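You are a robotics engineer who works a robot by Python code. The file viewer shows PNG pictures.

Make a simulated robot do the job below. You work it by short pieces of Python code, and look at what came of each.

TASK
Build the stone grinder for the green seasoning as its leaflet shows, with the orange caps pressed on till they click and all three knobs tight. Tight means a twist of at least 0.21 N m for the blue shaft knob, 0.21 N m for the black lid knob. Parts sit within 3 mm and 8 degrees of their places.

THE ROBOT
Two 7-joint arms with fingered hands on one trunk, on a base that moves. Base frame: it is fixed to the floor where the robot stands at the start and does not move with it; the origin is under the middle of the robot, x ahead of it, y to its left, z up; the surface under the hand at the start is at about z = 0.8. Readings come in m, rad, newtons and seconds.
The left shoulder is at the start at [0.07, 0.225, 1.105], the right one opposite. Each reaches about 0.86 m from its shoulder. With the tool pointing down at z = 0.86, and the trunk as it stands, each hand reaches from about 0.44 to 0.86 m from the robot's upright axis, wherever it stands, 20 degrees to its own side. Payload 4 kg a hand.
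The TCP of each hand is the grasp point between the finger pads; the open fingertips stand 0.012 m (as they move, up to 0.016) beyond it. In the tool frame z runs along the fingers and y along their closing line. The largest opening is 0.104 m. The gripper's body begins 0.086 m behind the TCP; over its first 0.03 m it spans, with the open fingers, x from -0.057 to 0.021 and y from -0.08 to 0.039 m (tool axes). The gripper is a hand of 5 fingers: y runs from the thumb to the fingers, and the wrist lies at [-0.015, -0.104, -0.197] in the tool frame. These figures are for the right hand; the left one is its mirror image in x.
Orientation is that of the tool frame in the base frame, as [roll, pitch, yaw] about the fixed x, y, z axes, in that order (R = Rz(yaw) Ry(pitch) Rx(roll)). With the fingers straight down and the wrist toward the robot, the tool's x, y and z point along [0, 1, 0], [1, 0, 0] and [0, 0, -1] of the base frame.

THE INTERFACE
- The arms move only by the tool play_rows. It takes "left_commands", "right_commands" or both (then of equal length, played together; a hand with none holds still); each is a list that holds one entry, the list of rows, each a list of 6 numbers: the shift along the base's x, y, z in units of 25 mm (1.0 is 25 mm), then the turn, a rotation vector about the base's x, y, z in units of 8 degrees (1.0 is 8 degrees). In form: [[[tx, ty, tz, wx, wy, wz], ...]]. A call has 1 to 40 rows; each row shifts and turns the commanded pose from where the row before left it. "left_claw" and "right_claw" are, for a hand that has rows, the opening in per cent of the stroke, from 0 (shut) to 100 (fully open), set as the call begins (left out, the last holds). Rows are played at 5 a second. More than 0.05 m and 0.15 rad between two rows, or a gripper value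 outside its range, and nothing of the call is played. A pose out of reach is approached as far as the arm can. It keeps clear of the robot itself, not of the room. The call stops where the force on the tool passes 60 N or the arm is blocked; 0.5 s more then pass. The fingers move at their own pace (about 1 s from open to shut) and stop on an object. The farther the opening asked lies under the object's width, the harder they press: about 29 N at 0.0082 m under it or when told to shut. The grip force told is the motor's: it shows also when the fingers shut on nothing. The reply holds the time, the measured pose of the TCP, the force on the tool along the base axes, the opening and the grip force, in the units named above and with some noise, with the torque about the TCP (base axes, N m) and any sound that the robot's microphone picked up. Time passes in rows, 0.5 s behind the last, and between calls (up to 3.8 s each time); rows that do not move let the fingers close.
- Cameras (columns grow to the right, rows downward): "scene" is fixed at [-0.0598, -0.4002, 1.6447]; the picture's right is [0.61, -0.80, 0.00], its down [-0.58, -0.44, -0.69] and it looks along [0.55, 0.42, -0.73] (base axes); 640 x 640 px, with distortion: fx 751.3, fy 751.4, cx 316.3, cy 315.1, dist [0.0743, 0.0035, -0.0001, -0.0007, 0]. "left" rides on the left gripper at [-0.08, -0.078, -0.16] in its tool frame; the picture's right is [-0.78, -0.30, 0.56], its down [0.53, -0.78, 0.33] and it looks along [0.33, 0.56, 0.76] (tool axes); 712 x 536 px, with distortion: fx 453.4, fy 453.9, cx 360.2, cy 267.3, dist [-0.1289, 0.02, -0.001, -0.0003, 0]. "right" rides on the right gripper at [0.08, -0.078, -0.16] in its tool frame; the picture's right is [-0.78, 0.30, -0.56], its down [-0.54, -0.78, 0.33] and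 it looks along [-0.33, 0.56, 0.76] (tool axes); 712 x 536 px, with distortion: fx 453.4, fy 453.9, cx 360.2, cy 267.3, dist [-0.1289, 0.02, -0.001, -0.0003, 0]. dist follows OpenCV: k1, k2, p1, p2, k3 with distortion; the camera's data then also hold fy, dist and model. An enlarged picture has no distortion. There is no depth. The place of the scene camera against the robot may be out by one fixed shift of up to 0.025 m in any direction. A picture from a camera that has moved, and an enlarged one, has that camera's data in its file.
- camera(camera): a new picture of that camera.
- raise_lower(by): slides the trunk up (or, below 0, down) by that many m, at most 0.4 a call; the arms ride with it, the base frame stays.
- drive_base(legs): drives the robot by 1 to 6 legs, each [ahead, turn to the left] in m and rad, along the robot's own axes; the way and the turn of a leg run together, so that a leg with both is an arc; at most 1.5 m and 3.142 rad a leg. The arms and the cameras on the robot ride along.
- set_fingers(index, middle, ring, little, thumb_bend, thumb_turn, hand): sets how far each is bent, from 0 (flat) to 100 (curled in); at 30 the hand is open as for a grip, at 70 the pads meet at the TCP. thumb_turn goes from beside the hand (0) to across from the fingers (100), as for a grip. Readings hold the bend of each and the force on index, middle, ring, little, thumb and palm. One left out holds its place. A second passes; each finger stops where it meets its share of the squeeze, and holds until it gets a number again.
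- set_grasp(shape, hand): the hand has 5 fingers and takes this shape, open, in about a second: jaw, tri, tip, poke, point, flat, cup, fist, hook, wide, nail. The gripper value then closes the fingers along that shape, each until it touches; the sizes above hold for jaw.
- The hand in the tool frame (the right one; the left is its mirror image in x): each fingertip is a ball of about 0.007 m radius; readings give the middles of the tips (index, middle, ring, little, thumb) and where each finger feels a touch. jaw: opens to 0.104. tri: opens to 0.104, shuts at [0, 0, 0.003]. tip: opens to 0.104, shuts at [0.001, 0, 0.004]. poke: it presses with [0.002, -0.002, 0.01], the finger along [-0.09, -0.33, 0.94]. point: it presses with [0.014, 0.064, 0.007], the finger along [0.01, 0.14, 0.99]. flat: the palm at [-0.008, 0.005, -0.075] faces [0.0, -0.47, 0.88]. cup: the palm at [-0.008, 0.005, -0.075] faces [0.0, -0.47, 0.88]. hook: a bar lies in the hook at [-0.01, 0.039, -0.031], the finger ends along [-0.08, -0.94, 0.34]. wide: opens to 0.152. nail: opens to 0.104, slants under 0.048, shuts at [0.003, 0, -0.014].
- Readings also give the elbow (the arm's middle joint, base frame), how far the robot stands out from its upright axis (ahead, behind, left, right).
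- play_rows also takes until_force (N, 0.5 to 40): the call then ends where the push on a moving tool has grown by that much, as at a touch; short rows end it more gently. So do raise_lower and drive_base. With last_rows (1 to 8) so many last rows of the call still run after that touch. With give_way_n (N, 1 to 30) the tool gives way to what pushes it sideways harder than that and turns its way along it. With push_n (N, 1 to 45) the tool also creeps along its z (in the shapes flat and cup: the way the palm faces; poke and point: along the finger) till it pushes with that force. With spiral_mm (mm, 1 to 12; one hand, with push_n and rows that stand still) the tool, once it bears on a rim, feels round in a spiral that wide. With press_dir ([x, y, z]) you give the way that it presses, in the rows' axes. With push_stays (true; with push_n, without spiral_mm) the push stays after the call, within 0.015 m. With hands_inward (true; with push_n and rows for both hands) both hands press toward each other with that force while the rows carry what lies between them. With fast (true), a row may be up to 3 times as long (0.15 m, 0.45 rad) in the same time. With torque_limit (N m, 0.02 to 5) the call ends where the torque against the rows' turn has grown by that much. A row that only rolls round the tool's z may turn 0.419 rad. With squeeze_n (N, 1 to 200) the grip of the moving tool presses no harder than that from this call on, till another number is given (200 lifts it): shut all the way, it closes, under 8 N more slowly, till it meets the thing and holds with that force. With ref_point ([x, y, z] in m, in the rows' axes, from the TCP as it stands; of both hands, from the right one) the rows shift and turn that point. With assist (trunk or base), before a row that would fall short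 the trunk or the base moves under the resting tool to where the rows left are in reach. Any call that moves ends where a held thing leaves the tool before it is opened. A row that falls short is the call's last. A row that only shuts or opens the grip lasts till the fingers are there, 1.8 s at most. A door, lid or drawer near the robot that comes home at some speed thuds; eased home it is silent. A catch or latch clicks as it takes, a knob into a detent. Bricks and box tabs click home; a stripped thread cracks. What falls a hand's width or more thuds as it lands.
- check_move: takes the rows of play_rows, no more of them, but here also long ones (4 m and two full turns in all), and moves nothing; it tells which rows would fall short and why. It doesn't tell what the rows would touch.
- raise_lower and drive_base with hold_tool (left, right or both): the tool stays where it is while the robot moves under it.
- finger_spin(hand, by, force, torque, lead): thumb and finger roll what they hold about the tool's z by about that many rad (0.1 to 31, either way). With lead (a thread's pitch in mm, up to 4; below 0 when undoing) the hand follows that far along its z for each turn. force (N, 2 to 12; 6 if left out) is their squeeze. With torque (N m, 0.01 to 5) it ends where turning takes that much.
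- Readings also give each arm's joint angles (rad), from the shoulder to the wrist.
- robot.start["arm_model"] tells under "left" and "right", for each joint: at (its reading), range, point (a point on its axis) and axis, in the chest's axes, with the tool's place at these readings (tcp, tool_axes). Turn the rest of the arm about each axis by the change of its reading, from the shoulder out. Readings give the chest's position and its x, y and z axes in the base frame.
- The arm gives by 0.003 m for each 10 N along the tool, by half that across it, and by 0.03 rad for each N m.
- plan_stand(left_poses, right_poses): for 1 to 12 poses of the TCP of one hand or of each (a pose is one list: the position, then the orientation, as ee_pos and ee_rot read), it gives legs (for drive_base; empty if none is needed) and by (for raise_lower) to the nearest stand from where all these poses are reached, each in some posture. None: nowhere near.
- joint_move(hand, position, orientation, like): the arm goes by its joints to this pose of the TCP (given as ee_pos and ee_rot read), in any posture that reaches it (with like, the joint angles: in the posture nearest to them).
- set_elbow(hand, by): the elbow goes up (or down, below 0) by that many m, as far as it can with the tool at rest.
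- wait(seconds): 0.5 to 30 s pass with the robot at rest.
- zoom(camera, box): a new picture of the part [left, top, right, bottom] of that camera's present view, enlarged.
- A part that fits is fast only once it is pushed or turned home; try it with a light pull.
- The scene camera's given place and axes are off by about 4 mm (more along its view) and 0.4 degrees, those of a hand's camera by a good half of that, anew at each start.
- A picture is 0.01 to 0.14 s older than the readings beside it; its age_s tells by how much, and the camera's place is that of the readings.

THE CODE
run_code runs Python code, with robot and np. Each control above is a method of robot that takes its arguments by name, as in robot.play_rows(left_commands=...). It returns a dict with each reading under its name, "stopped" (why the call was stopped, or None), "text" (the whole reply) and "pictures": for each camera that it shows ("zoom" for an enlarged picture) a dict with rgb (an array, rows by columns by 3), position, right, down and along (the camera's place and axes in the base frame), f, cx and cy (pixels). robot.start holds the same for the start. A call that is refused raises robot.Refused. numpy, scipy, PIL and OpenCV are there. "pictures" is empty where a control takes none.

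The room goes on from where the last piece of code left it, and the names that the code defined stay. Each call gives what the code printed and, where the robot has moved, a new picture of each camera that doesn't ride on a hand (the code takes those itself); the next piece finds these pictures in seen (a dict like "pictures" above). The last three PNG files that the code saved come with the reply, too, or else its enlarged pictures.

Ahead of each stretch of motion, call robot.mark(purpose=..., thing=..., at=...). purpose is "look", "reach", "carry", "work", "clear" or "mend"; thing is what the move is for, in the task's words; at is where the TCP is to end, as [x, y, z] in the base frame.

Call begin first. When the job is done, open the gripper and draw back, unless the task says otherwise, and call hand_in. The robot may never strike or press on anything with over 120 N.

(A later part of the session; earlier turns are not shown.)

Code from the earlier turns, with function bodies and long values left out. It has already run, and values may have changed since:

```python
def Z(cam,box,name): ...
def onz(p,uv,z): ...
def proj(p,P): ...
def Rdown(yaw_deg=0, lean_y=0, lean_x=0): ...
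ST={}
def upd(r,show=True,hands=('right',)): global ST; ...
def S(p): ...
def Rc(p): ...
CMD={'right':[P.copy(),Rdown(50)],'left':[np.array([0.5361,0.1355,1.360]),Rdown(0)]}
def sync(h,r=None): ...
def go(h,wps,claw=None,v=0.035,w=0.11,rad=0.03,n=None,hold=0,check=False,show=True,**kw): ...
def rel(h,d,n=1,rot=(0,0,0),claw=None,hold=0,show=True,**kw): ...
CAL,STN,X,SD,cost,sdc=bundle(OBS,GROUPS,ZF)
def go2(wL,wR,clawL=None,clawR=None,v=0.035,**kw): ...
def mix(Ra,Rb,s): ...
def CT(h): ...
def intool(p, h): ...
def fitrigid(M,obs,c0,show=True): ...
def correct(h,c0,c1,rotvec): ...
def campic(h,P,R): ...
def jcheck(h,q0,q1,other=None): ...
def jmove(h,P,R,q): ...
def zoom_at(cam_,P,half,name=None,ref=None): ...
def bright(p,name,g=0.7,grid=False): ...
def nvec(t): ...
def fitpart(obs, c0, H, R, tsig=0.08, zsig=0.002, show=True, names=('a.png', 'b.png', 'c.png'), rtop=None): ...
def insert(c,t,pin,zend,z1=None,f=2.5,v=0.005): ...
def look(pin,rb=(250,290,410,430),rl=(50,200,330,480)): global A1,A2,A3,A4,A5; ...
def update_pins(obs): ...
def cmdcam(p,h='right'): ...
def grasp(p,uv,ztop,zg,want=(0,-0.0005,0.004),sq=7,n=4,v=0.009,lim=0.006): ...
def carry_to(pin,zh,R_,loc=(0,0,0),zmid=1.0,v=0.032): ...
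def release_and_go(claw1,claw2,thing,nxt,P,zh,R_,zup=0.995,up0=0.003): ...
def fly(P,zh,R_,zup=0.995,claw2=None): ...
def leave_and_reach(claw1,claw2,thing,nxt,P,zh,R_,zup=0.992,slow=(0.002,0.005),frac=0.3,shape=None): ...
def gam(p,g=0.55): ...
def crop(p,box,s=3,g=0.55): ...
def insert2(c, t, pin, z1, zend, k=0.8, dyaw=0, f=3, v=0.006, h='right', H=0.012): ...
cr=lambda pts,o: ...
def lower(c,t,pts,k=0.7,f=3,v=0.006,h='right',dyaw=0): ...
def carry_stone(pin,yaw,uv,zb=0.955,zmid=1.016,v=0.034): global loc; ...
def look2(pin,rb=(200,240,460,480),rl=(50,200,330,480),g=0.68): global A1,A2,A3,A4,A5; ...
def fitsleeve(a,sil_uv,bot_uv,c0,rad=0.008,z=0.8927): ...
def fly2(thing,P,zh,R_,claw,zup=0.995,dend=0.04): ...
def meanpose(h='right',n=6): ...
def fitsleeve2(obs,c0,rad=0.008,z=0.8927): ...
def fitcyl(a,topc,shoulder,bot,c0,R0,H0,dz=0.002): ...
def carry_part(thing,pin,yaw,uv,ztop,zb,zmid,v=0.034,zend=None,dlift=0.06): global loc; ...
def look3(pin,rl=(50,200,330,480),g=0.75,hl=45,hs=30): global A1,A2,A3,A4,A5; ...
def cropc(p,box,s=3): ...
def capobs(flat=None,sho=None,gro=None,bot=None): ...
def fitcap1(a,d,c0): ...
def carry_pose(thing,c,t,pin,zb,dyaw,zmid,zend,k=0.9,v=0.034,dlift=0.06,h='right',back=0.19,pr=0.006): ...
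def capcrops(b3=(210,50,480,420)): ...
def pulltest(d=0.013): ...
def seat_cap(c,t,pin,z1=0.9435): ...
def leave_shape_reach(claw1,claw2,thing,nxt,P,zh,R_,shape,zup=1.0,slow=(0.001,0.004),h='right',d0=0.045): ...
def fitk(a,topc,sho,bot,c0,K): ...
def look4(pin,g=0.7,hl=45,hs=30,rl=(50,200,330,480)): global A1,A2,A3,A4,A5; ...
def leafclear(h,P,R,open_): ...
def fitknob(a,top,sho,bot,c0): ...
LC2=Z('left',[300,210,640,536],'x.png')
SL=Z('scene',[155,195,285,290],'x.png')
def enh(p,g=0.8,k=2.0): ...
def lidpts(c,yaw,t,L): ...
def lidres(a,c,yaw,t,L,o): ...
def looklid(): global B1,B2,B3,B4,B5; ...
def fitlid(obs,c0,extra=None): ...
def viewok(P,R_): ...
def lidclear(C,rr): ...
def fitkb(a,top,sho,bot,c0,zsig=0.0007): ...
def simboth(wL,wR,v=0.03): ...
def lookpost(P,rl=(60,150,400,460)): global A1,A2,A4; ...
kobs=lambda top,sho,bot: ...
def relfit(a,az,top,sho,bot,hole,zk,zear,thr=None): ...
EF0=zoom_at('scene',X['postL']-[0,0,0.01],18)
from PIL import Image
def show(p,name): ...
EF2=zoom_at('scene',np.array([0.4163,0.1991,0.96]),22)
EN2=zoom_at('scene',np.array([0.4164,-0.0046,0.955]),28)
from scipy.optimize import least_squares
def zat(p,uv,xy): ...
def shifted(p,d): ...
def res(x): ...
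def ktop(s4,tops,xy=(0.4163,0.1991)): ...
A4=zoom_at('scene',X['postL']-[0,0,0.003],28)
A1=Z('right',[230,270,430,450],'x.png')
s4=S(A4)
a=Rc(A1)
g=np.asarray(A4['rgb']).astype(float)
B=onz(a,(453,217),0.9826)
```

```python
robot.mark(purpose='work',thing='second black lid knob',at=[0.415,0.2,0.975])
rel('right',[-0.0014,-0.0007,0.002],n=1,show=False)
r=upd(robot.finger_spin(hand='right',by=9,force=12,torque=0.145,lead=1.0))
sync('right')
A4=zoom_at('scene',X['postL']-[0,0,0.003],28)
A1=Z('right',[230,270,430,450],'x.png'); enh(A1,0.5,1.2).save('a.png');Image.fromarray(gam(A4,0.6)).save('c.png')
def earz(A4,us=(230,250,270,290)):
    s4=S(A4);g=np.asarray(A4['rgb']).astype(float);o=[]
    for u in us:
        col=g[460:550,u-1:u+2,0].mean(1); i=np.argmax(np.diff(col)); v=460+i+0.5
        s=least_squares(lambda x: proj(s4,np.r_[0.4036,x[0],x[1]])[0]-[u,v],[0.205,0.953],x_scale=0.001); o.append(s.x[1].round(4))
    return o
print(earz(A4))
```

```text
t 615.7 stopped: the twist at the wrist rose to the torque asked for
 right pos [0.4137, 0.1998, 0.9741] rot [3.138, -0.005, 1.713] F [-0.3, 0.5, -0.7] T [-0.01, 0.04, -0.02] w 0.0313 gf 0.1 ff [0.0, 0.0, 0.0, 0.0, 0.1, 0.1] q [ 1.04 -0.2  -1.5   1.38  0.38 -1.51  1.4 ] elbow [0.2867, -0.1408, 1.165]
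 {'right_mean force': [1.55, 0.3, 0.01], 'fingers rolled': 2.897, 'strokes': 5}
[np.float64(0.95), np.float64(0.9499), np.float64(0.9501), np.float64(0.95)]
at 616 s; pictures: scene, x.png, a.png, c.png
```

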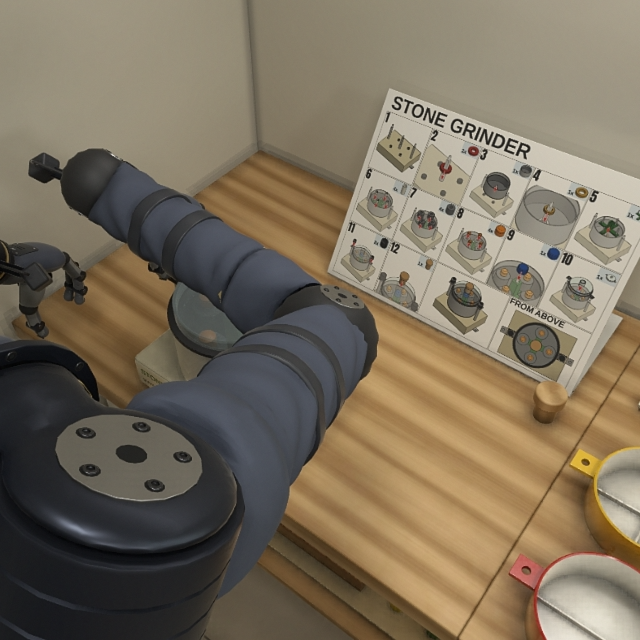

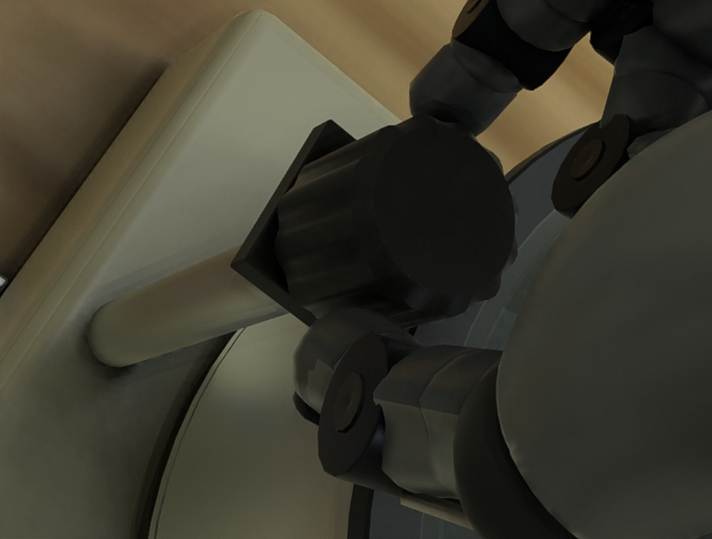

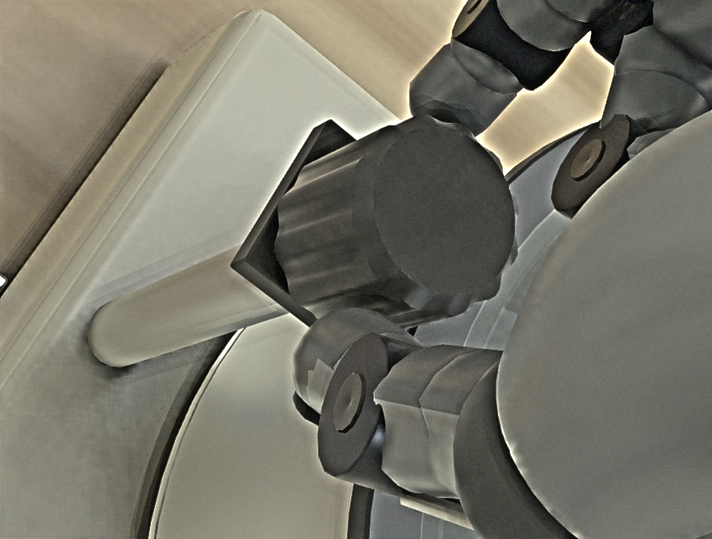

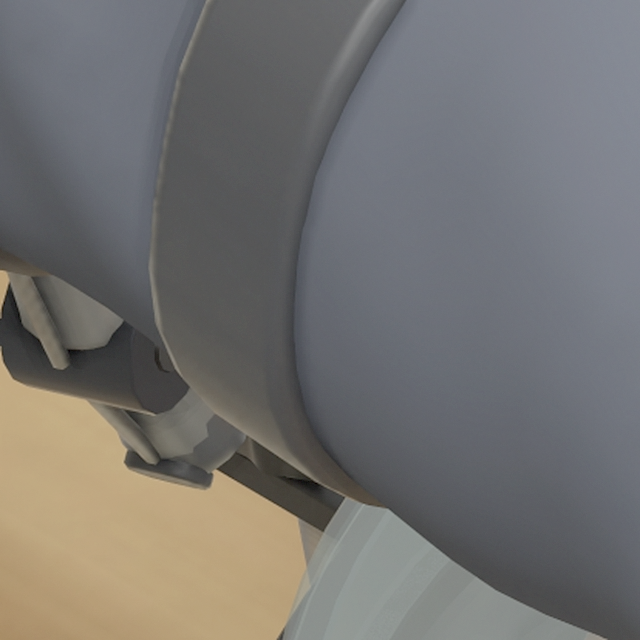

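```python
def torq(h='right',n=8):
    v=[];f=[]
    for i in range(n):
        rr=robot.camera(camera='left'); v.append(rr[h+'_ft_torque']); f.append(rr[h+'_force'])
    return np.mean(v,0).round(3),np.mean(f,0).round(1),rr['t']
robot.mark(purpose='work',thing='second black lid knob',at=[0.415,0.2,0.975])
go('right',[(np.array([0.4151,0.1998,0.9748]),Rdown(27))],w=0.12,show=False)
r=rel('right',[0,0,0],n=3,claw=0,squeeze_n=26)
T0=Z('right',[230,270,430,450],'x.png')
r=rel('right',[0,0,0],n=8,rot=(0,0,-16),torque_limit=0.33,hold=1)
print(r['right_fingertips'])
try: print(torq(n=4))
except Exception as e: print('no readings',e)
T1=Z('right',[230,270,430,450],'x.png')
enh(T0,0.5,1.2).save('a.png');enh(T1,0.5,1.2).save('b.png')
```

```text
t 618.6 stopped: None
 right pos [0.4147, 0.2, 0.9752] rot [3.141, 0.002, 2.045] F [1.2, 0.6, 0.7] T [0.03, -0.04, -0.02] w 0.0197 gf 26.2 ff [25.1, 0.1, 0.0, 0.1, 24.5, 0.1] q [ 1.07 -0.11 -1.51  1.44  0.49 -1.3   1.11] elbow [0.2982, -0.1713, 1.1675]
 {'right_mean force': [0.56, -0.21, -0.01], 'right_touch': [[0.0002, 0.0126, 0.004], None, None, None, [0.0001, -0.0137, 0.0024]], "right joints allow a turn about the tool's z of": [0.524, -1.745]}
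t 621.0 stopped: None
 right pos [0.4146, 0.2013, 0.9742] rot [-3.139, 0.005, 1.766] F [1.7, 2.8, -0.9] T [0.04, -0.05, 0.24] w 0.0188 gf 26.3 ff [27.5, 0.0, 0.0, 0.1, 25.0, 0.0] q [ 1.04 -0.19 -1.5   1.38  0.4  -1.48  1.35] elbow [0.2865, -0.1428, 1.1666]
 {'right_touch': [[0.0004, 0.013, 0.0038], None, None, None, [-0.0026, -0.0144, 0.0019]], "right joints allow a turn about the tool's z of": [0.349, -2.094]}
[[-0.0005, 0.0173, 0.0032], [-0.009, -0.0022, -0.058], [-0.025, -0.0053, -0.065], [-0.0368, -0.0051, -0.0699], [-0.002, -0.0178, 0.0024]]
no readings 'right_ft_torque'
at 621 s; pictures: scene, x.png, a.png, b.png
```

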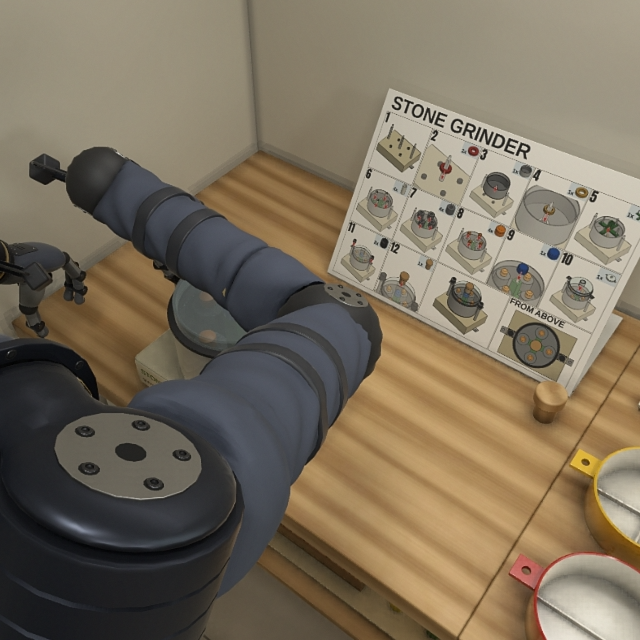

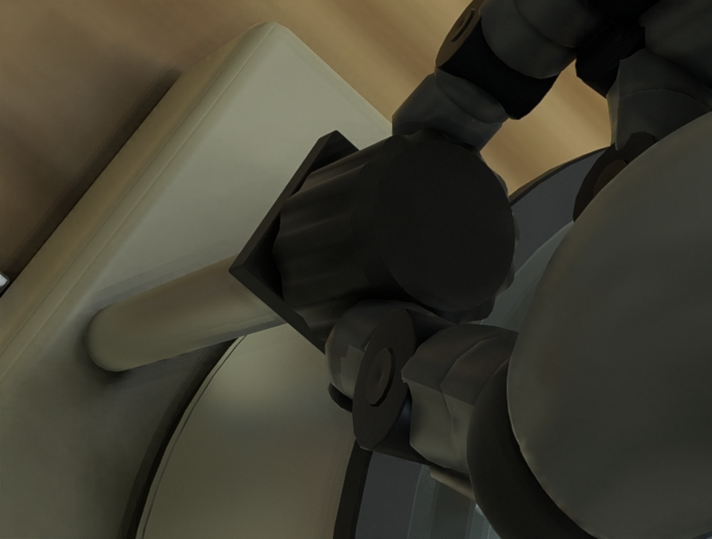

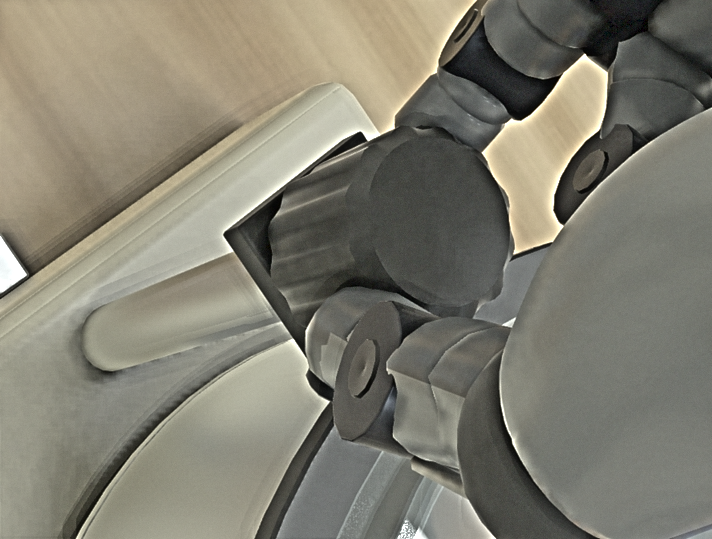

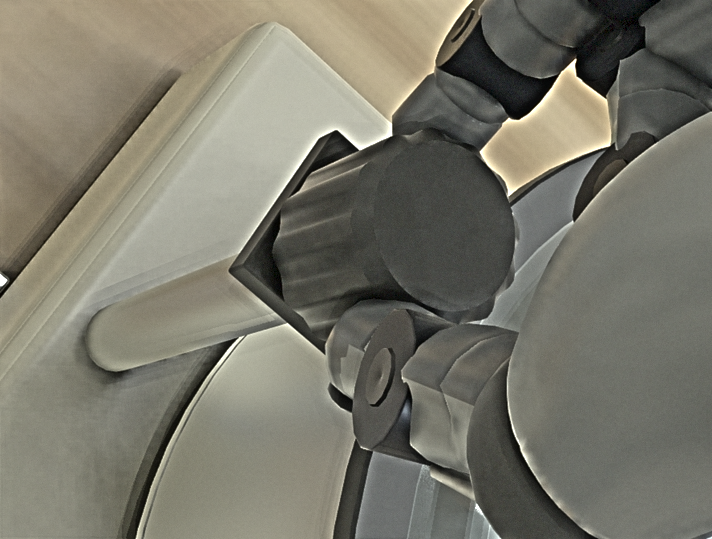

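```python
r=rel('right',[0,0.0003,0],n=5,rot=(0,0,-10),torque_limit=0.14,hold=1)
print(r['right_fingertips'])
T2=Z('right',[230,270,430,450],'x.png')
enh(T1,0.5,1.2).save('a.png');enh(T2,0.5,1.2).save('b.png')
def ribs(p,cam_,zc,xy=(0.4163,0.1991),name=None):
    # unwrap the knob's side wall by world azimuth
    import cv2
    g=np.asarray(p['rgb']).astype(np.float32).mean(2); az=np.radians(np.arange(60,300,0.5)); zs=np.linspace(zc+0.022,zc+0.001,80)
    Pts=np.array([[xy[0]+0.0142*np.cos(t),xy[1]+0.0142*np.sin(t),z] for z in zs for t in az]); uv=proj(cam_,Pts).reshape(len(zs),len(az),2).astype(np.float32)
    return cv2.remap(g,uv[...,0],uv[...,1],cv2.INTER_LINEAR)
rows=[]
for p,uvt in ((T0,(440,221)),(T1,(445,224)),(T2,None)):
    a=Rc(p)
    if uvt is None: continue
    B=onz(a,uvt,0.9812); rows.append(ribs(p,a,0.956,B[:2]))
im=np.vstack(rows); im=np.clip((im-5)/45,0,1)**0.7*255
Image.fromarray(im.astype(np.uint8)).resize((1440,im.shape[0]*3)).save('c.png')
```

```text
t 622.4 stopped: None
 right pos [0.4149, 0.2009, 0.9739] rot [-3.141, -0.003, 1.595] F [1.9, 0.9, 0.6] T [0.04, -0.02, 0.25] w 0.0188 gf 26.1 ff [27.4, 0.1, 0.0, 0.1, 25.1, 0.0] q [ 1.02 -0.24 -1.48  1.32  0.35 -1.58  1.47] elbow [0.2799, -0.1259, 1.161]
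 {'right_touch': [[-0.0001, 0.0128, 0.0039], None, None, None, [-0.0016, -0.0145, 0.0014]], "right joints allow a turn about the tool's z of": [0.175, -2.269]}
[[-0.0005, 0.0173, 0.0032], [-0.009, -0.0022, -0.058], [-0.025, -0.0053, -0.065], [-0.0368, -0.0051, -0.0699], [-0.0012, -0.0193, 0.0022]]
at 622 s; pictures: scene, a.png, b.png, c.png
```

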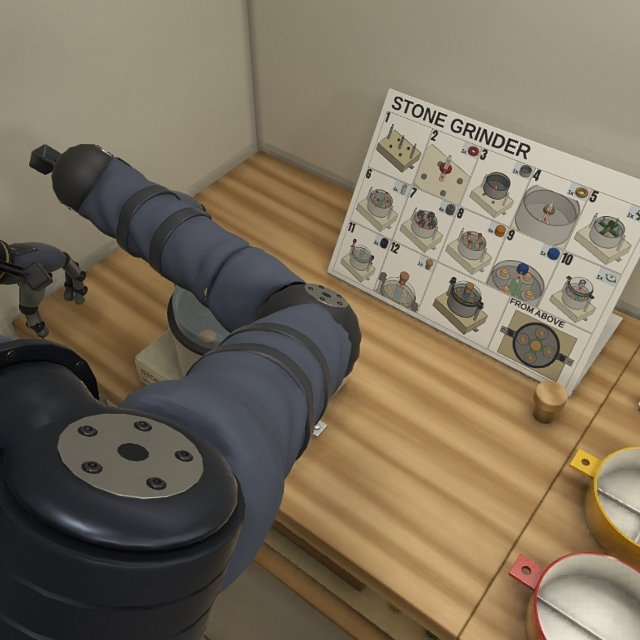

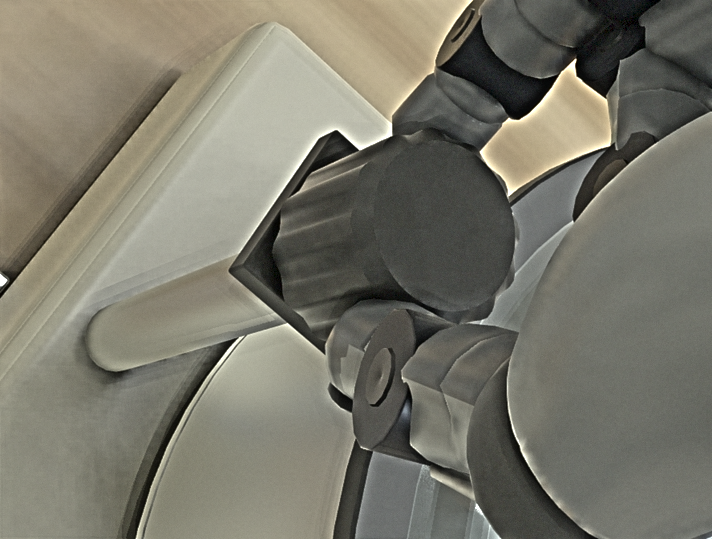

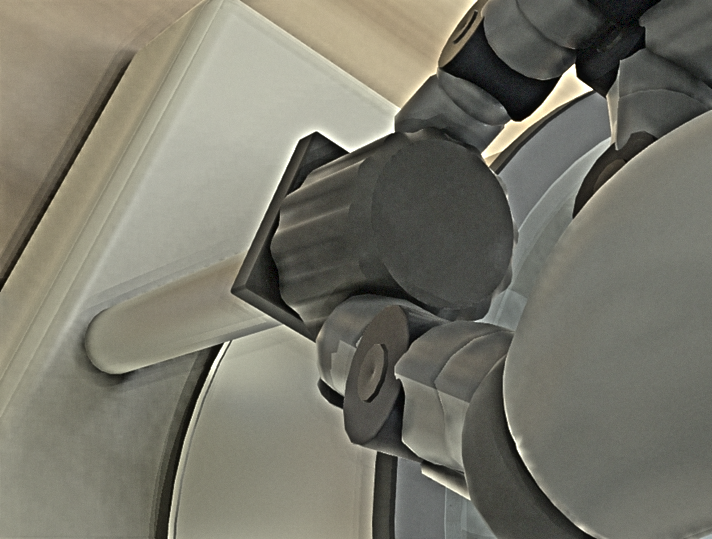

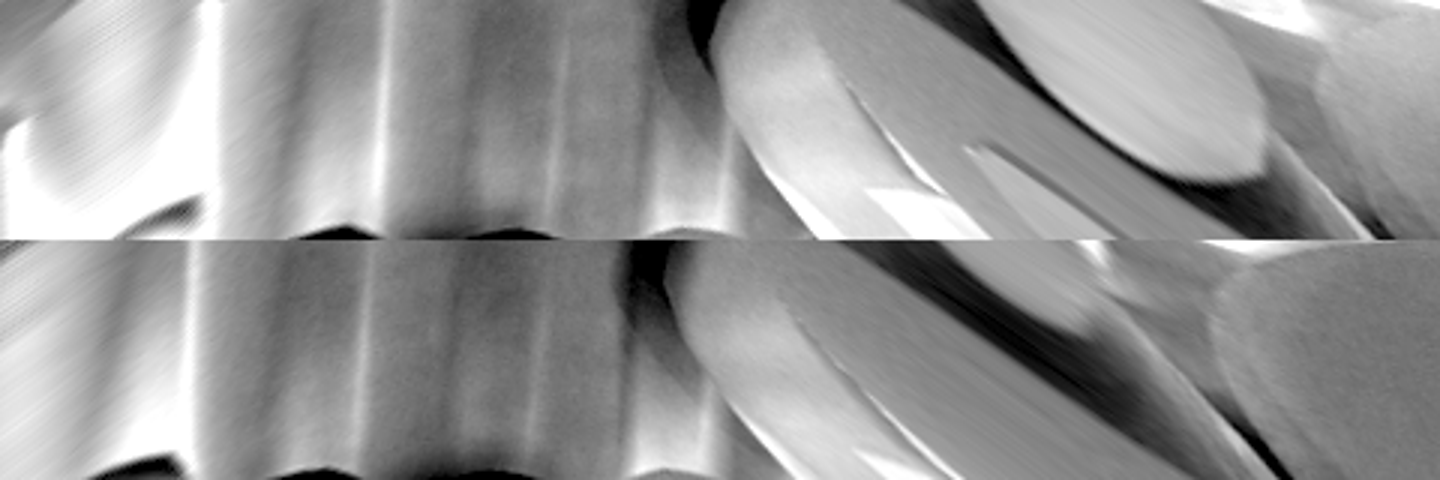

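```python
def ribstack(lst,name='c.png',zt=0.9812):
    rows=[]
    for p,uvt in lst:
        a=Rc(p); B=onz(a,uvt,zt); rows.append(ribs(p,a,zt-0.0252,B[:2]))
    im=np.vstack(rows); im=np.clip((im-5)/45,0,1)**0.7*255
    Image.fromarray(im.astype(np.uint8)).resize((1440,im.shape[0]*3)).save(name)
ribstack([(T0,(440,221)),(T1,(445,224)),(T2,(442,221))])
```

```text
at 622 s; pictures: c.png
```

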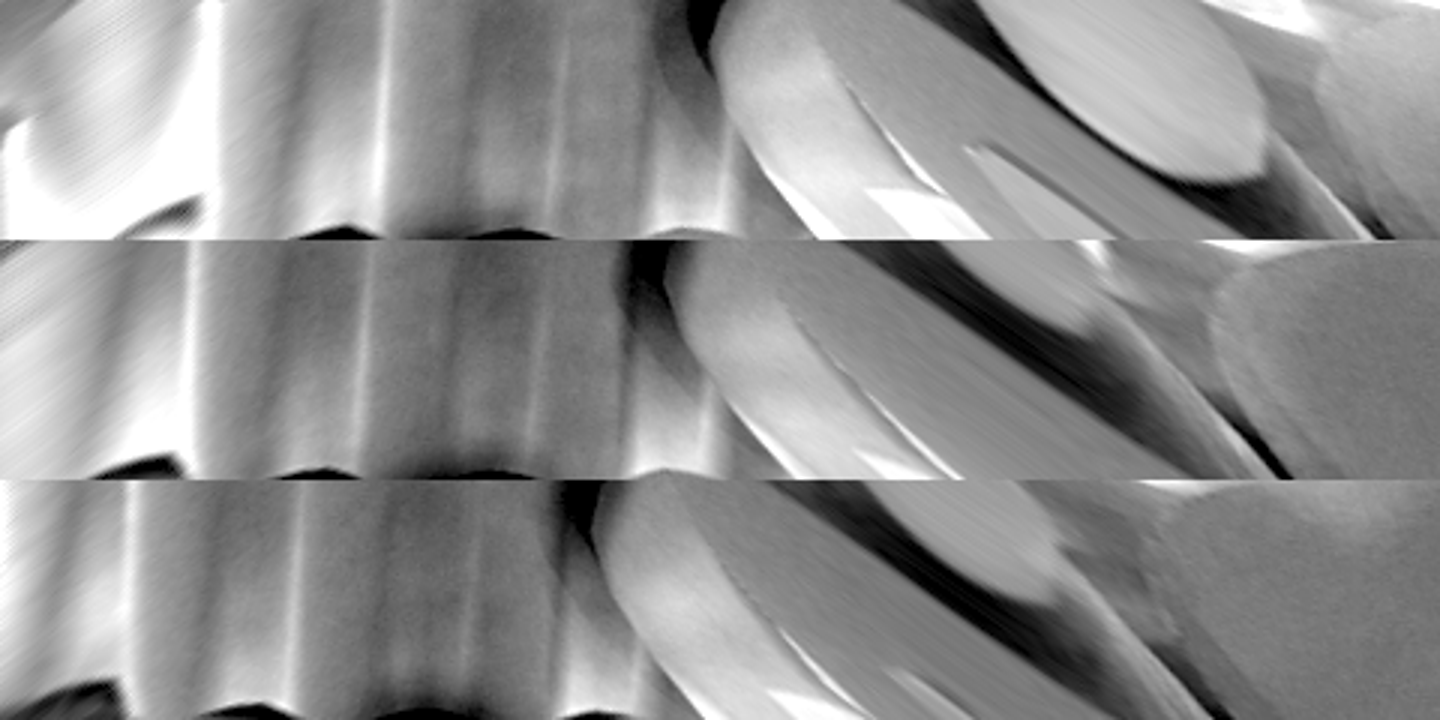

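```python
def oncyl(p,uv,R,c=(0.4163,0.0972),far=False):
    B0=onz(p,uv,0.9);B1=onz(p,uv,1.0);d=B1-B0;o=B0[:2]-np.array(c)
    A=d[:2]@d[:2];Bq=2*o@d[:2];C=o@o-R*R;D=Bq*Bq-4*A*C
    if D<0: return None
    s=(-Bq+(-1 if far else 1)*np.sqrt(D))/(2*A); return (B0+s*d).round(4)
sN=S(EN2)
for R in (0.0868,0.09,0.093):
    print(R,[oncyl(sN,uv,R) for uv in ((0,398),(100,340),(0,430),(100,375))])
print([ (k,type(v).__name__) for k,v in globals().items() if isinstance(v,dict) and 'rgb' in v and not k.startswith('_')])
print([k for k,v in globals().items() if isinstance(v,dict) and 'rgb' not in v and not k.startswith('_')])
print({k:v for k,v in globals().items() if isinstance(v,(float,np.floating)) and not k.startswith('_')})
```

```text
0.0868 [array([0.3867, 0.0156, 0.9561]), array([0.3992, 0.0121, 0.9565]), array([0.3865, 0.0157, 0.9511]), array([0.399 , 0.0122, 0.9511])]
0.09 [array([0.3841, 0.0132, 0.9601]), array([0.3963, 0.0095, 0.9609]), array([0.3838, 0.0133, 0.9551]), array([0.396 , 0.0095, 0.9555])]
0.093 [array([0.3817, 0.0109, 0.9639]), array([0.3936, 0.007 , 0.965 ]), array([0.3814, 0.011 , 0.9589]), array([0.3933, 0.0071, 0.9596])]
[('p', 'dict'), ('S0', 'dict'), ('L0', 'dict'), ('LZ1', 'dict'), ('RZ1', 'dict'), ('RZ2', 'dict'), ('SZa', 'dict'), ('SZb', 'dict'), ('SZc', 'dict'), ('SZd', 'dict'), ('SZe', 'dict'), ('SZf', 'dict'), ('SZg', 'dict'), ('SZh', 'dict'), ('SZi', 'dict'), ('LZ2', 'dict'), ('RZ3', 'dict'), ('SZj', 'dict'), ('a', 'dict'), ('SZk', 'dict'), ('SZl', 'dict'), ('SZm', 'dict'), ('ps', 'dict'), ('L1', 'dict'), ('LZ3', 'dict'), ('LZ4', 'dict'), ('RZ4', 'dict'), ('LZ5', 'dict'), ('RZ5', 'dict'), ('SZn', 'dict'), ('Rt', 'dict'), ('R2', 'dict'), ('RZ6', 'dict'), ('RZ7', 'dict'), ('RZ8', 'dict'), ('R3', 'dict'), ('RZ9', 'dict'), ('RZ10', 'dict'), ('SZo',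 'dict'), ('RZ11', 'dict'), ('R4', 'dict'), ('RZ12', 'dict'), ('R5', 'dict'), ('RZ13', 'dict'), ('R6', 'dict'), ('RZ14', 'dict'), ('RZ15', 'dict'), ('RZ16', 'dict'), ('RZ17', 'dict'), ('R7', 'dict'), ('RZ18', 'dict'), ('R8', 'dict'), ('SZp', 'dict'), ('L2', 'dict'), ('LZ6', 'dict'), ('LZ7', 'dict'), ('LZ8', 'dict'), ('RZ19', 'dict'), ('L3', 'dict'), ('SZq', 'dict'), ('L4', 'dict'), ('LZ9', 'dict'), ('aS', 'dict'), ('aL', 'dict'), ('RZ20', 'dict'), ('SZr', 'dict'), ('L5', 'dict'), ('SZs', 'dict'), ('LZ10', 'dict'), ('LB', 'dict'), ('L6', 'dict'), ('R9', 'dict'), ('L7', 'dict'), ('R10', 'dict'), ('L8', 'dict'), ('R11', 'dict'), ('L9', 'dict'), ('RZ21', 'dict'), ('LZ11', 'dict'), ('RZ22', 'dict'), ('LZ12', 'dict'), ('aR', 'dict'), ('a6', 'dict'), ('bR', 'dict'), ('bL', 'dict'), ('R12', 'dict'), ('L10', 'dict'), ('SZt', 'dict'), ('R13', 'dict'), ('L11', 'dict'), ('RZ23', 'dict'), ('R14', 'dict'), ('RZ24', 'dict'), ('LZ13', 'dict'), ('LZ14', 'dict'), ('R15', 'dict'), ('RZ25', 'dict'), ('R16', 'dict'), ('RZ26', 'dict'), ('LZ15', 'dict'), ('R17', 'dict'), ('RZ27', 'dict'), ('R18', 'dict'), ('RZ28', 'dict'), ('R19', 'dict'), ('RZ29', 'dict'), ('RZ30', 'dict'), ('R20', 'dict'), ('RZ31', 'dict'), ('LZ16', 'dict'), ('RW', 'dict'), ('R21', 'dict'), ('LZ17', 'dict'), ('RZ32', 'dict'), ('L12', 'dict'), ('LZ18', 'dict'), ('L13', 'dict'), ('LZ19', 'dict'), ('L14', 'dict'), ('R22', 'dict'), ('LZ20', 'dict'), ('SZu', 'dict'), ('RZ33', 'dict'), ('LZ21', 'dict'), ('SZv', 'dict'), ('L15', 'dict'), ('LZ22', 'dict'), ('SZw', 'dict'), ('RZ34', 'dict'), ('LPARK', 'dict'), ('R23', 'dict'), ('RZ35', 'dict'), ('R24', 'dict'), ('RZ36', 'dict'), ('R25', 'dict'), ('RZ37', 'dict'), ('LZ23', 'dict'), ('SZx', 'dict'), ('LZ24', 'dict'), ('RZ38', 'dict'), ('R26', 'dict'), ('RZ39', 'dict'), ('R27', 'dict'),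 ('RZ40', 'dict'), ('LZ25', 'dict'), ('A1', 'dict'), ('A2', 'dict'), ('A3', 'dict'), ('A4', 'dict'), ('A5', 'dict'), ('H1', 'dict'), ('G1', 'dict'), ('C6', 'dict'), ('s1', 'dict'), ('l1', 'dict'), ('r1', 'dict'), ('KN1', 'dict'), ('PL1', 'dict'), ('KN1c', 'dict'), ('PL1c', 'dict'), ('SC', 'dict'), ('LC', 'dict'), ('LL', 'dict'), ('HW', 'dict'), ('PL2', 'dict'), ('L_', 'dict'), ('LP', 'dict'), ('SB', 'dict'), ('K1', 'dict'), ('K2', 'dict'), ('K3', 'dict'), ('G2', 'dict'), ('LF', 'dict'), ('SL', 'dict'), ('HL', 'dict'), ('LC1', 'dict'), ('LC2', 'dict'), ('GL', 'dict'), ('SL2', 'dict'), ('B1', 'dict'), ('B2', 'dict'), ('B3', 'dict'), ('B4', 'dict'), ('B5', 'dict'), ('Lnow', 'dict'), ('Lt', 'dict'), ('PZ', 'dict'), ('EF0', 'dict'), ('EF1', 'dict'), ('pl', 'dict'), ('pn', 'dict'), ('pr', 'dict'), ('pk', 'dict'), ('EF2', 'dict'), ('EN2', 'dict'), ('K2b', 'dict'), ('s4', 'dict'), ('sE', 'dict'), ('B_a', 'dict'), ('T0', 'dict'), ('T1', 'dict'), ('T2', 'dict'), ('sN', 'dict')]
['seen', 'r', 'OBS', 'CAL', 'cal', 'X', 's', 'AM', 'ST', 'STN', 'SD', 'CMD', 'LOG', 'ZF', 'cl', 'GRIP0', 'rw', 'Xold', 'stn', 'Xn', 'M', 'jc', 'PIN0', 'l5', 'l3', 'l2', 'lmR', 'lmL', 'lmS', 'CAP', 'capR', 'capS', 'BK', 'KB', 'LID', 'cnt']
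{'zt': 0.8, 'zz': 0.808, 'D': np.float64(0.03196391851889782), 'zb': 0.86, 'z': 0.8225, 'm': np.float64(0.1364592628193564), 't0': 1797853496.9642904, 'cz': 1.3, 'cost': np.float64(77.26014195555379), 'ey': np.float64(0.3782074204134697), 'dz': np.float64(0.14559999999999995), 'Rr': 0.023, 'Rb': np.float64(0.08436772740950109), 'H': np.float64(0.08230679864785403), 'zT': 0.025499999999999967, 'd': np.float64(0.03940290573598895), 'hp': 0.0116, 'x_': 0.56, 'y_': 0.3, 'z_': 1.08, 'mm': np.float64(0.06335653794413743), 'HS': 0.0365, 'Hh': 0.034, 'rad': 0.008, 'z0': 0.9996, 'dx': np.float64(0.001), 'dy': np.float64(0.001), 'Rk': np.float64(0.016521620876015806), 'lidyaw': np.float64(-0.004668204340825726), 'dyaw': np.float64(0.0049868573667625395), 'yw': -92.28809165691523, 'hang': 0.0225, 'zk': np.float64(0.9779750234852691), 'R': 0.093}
at 622 s; pictures: none, as the robot has not moved
```

```python
def sheet(names,name,g=0.6,sz=(640,500)):
    ims=[Image.fromarray(gam(globals()[n],g)).convert('RGB') for n in names]
    ims=[i.resize((int(i.width*sz[1]/i.height),sz[1])) for i in ims]
    W=sum(i.width for i in ims); o=Image.new('RGB',(W,sz[1])); x=0
    for i in ims: o.paste(i,(x,0)); x+=i.width
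    o.save(name)
sheet(['SL','SL2','LF'],'a.png'); sheet(['LC1','LC2','GL'],'b.png'); sheet(['HL','SB','LP'],'c.png')
```

```text
at 622 s; pictures: a.png, b.png, c.png
```

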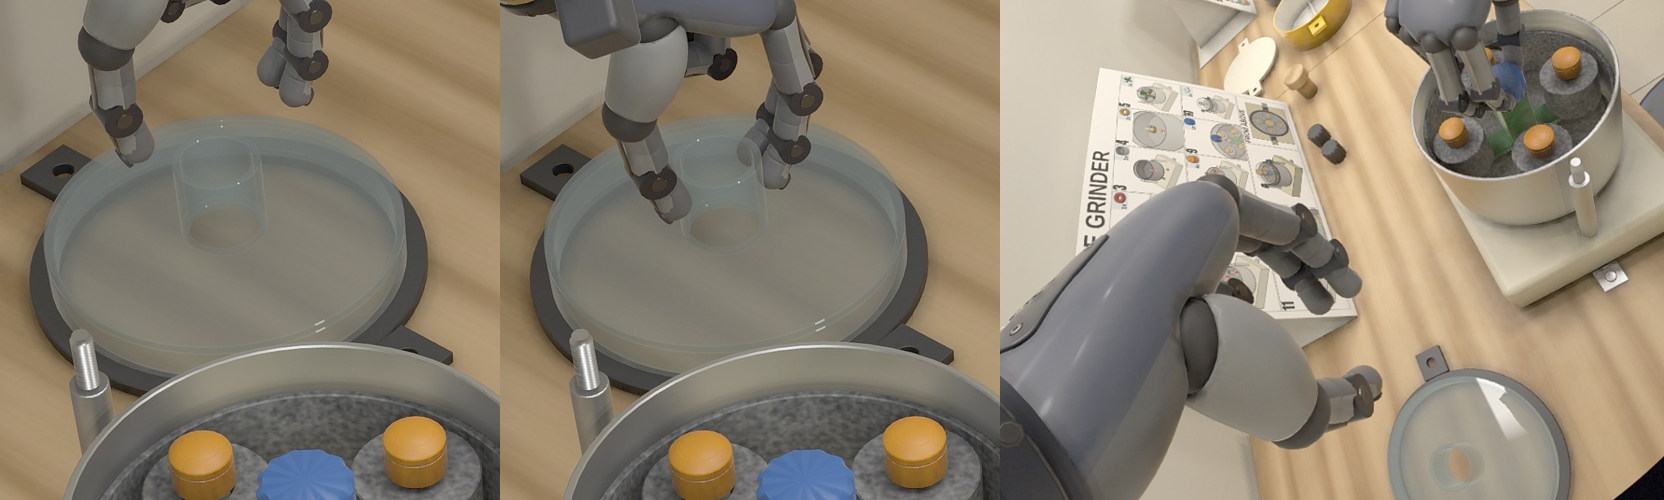

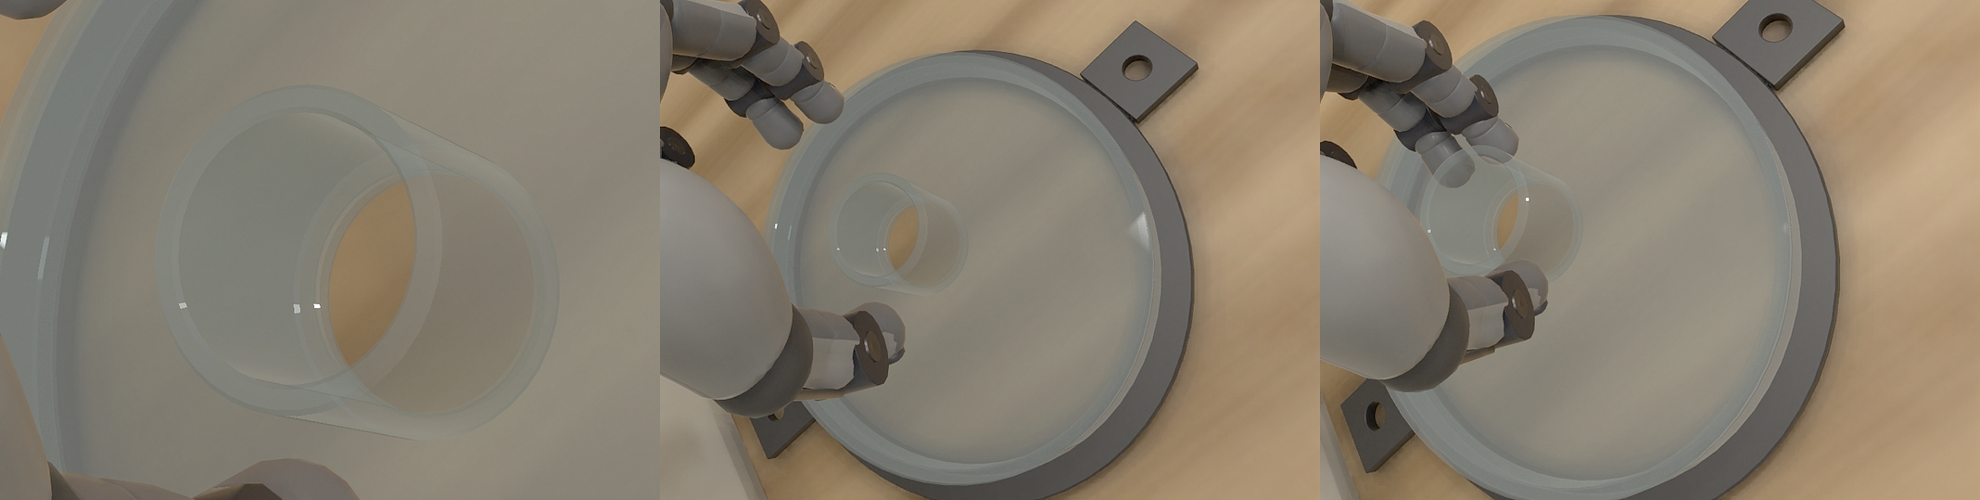

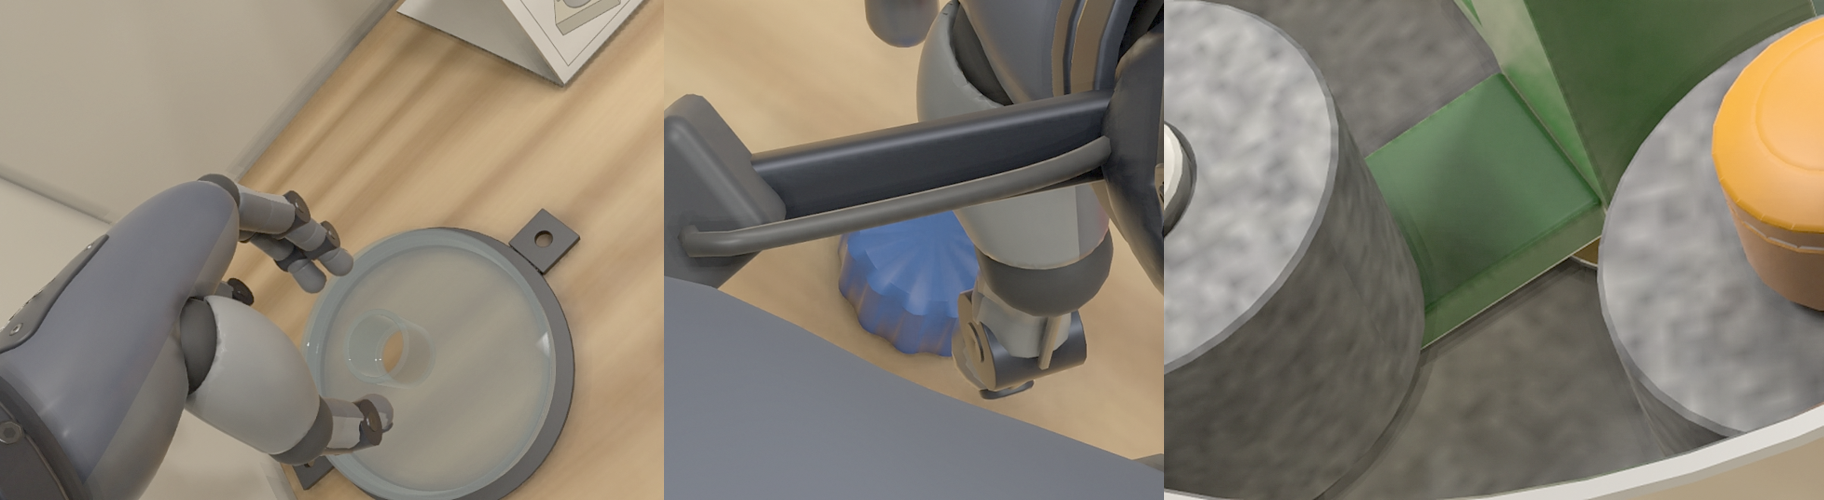

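```python
def crop(p,box,k,g=0.7):
    im=Image.fromarray(gam(p,g)).crop(box); return im.resize((im.width*k,im.height*k),Image.BICUBIC)
crop(SL,(60,400,200,560),5).save('a.png')
crop(SL,(0,165,160,285),6,0.5).save('b.png')
crop(LC2,(420,0,620,180),5,0.5).save('c.png')
print(SL['rgb'].shape,LC2['rgb'].shape)
```

```text
(640, 640, 3) (539, 712, 3)
at 622 s; pictures: a.png, b.png, c.png
```

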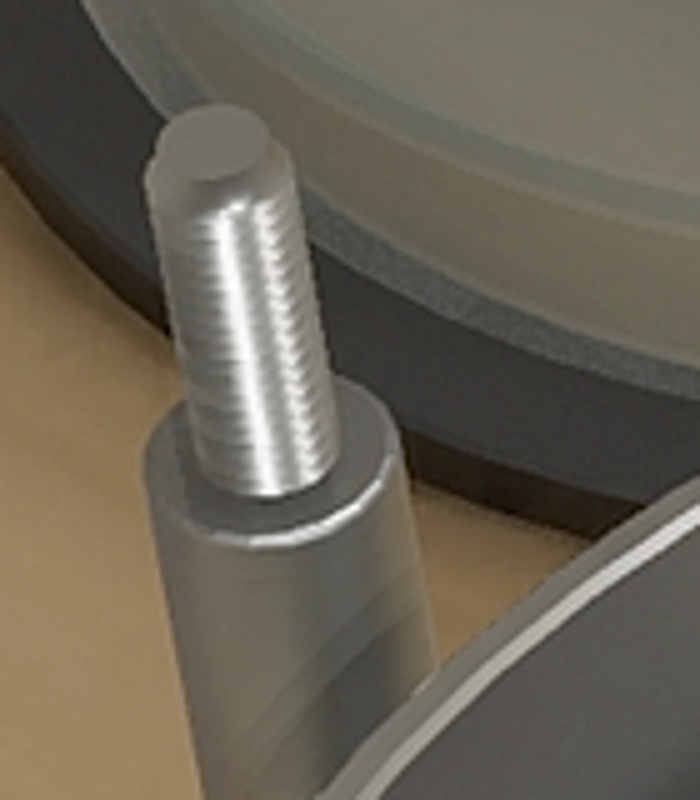

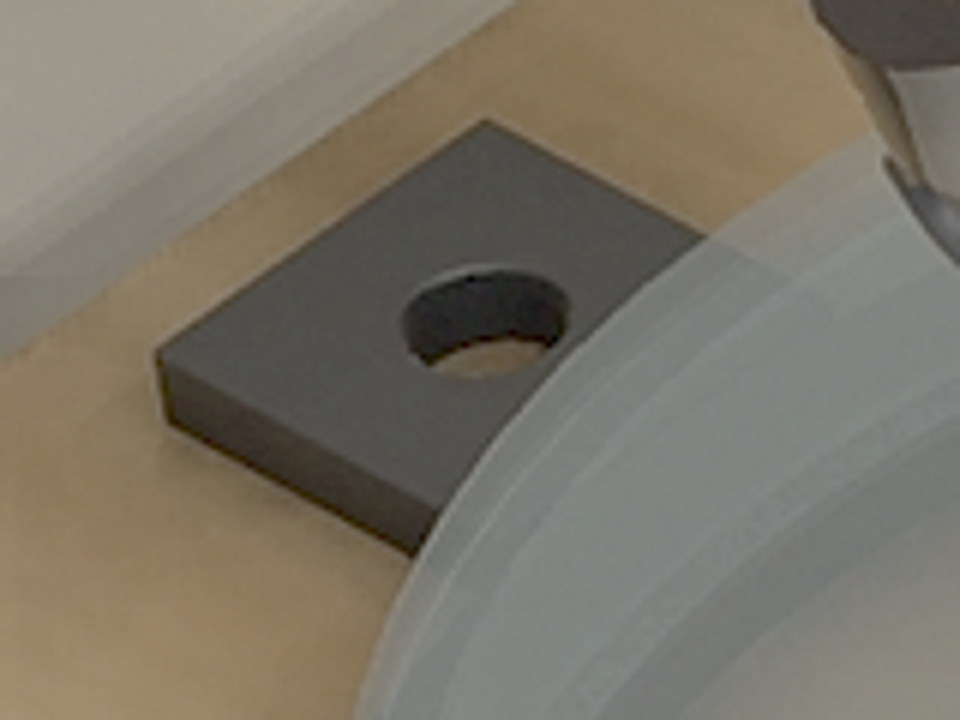

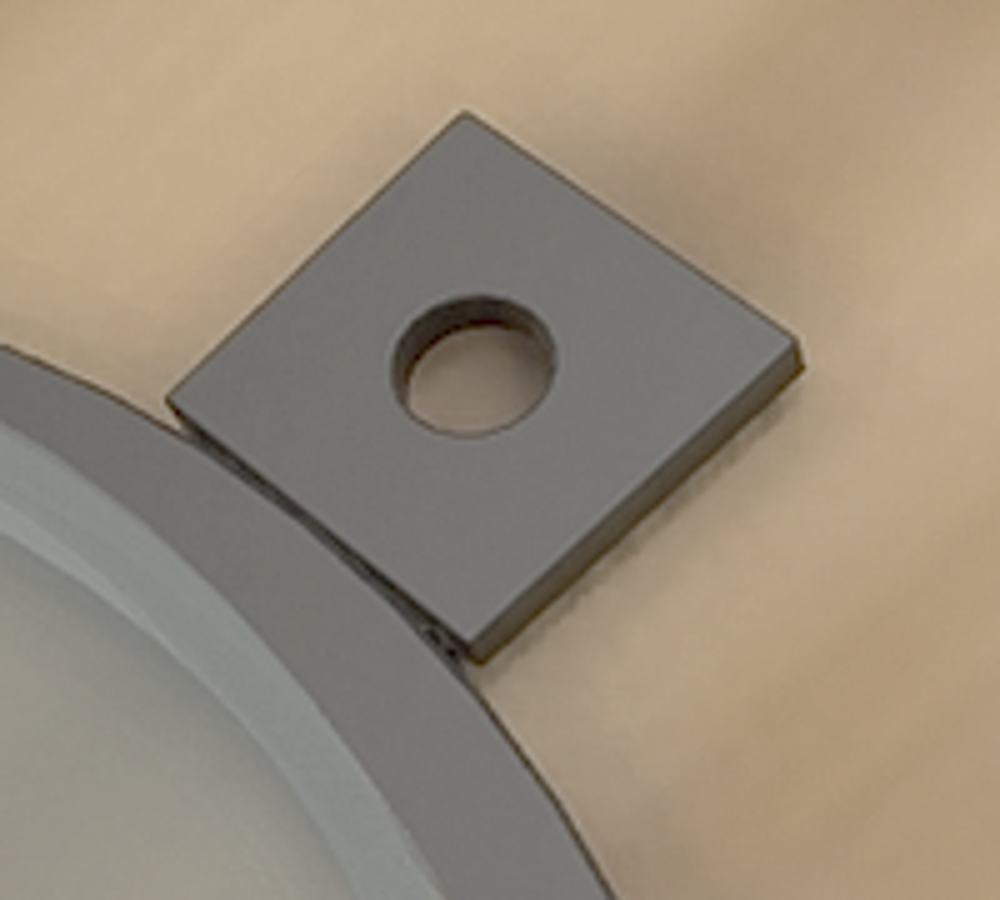

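```python
sS=S(SL)
print('post top',zat(sS,(102.1,427.9),(0.4163,0.1991)),'shoulder',zat(sS,(113.9,491.9),(0.4163,0.1991)))
for R in (0.0834,0.0844,0.0854):
    print(R,[oncyl(sS,uv,R,far=True) for uv in ((131,552),(199,497),(400,441),(560,470))])
# ear thickness at rest
print('EF0 top/bottom corner',zat(S(EF0),(96,402),(0.4036,0.2130)),zat(S(EF0),(104,446),(0.4036,0.2130)))
print('EF2 top/bottom corner',zat(S(EF2),(114,326),(0.4036,0.2130)),zat(S(EF2),(122,370),(0.4036,0.2130)))
print('EN2 top/bottom corner',zat(sN,(350,459),(0.4036,-0.0185)),zat(sN,(348,492),(0.4036,-0.0185)))
# hole centre at rest, on the post axis
print('hole at rest',zat(S(EF0),(326,378),(0.4163,0.1991)))
crop(SL,(100,420,640,640),2).save('a.png')
Image.fromarray(gam(EF0,0.5)).save('b.png')
```

```text
post top (np.float64(0.9719), array([ 0.2, -0. ])) shoulder (np.float64(0.9484), array([ 0.3, -0. ]))
0.0834 [array([0.4026, 0.1795, 0.9477]), array([0.4291, 0.1796, 0.948 ]), array([0.4796, 0.1515, 0.9473]), array([0.4987, 0.11  , 0.9455])]
0.0844 [array([0.4036, 0.1806, 0.9463]), array([0.4298, 0.1805, 0.9469]), array([0.4803, 0.1522, 0.9464]), array([0.4996, 0.1108, 0.9444])]
0.0854 [array([0.4045, 0.1818, 0.9449]), array([0.4306, 0.1814, 0.9458]), array([0.481 , 0.1529, 0.9455]), array([0.5005, 0.1116, 0.9433])]
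EF0 top/bottom corner (np.float64(0.9543), array([11.4, -2.3])) (np.float64(0.9492), array([12.3, -2.5]))
EF2 top/bottom corner (np.float64(0.9608), array([-0.6,  0.1])) (np.float64(0.9554), array([ 0.4, -0.1]))
EN2 top/bottom corner (np.float64(0.9544), array([ 0.4, -0. ])) (np.float64(0.9491), array([ 3.3, -0.1]))
hole at rest (np.float64(0.9552), array([ 3.5, -0.6]))
at 622 s; pictures: a.png, b.png
```

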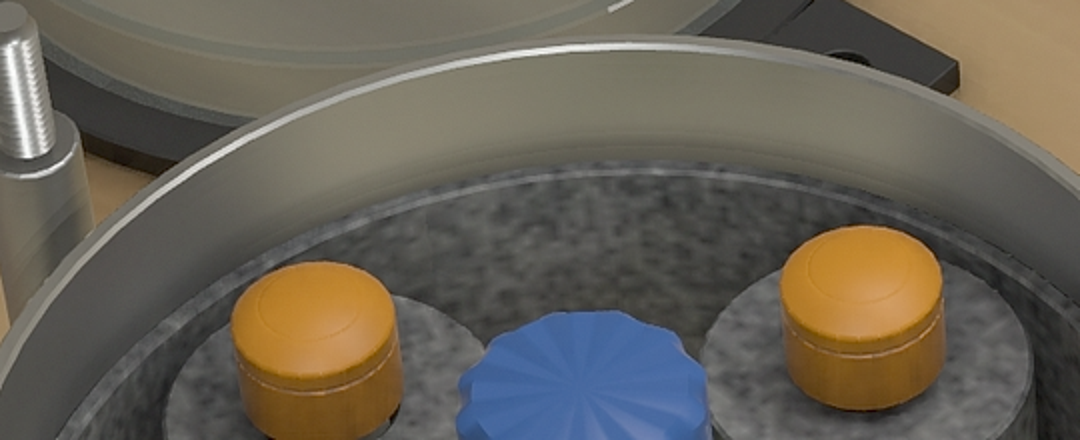

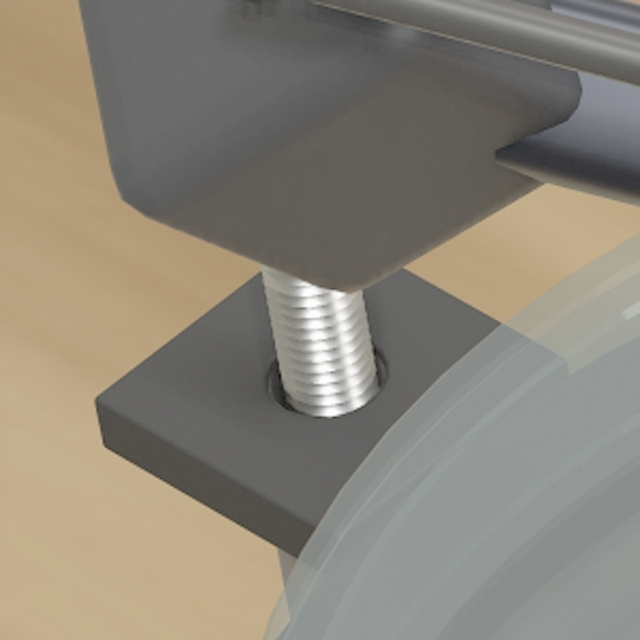

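```python
print(robot.check_move(right_commands=[[[0,0,0,0,0,-0.25]]*4])['text'][:300])
r=rel('right',[0,0,0],n=4,rot=(0,0,-8),torque_limit=0.15,hold=1)
T3=Z('right',[230,270,430,450],'x.png'); enh(T3,0.5,1.2).save('a.png')
ribstack([(T1,(445,224)),(T2,(442,221)),(T3,(442,221))])
```

```text
every row is in reach
right fingertips at the last pose, as now bent (base frame): [[0.432, 0.199, 0.971], [0.412, 0.192, 1.033], [0.407, 0.177, 1.04], [0.406, 0.165, 1.045], [0.396, 0.202, 0.973]]
t 623.5 stopped: None
 right pos [0.4148, 0.2011, 0.9746] rot [-3.14, 0.001, 1.461] F [2.5, -0.7, 1.3] T [0.05, -0.02, 0.27] w 0.0188 gf 26.1 ff [27.4, 0.1, 0.0, 0.0, 25.0, 0.1] q [ 1.06 -0.29 -1.52  1.27  0.4  -1.64  1.61] elbow [0.2794, -0.1121, 1.1739]
 {'right_touch': [[-0.0002, 0.0128, 0.0037], None, None, None, [-0.0001, -0.0135, 0.002]], "right joints allow a turn about the tool's z of": [0.0, -2.443]}
at 624 s; pictures: scene, x.png, a.png, c.png
```

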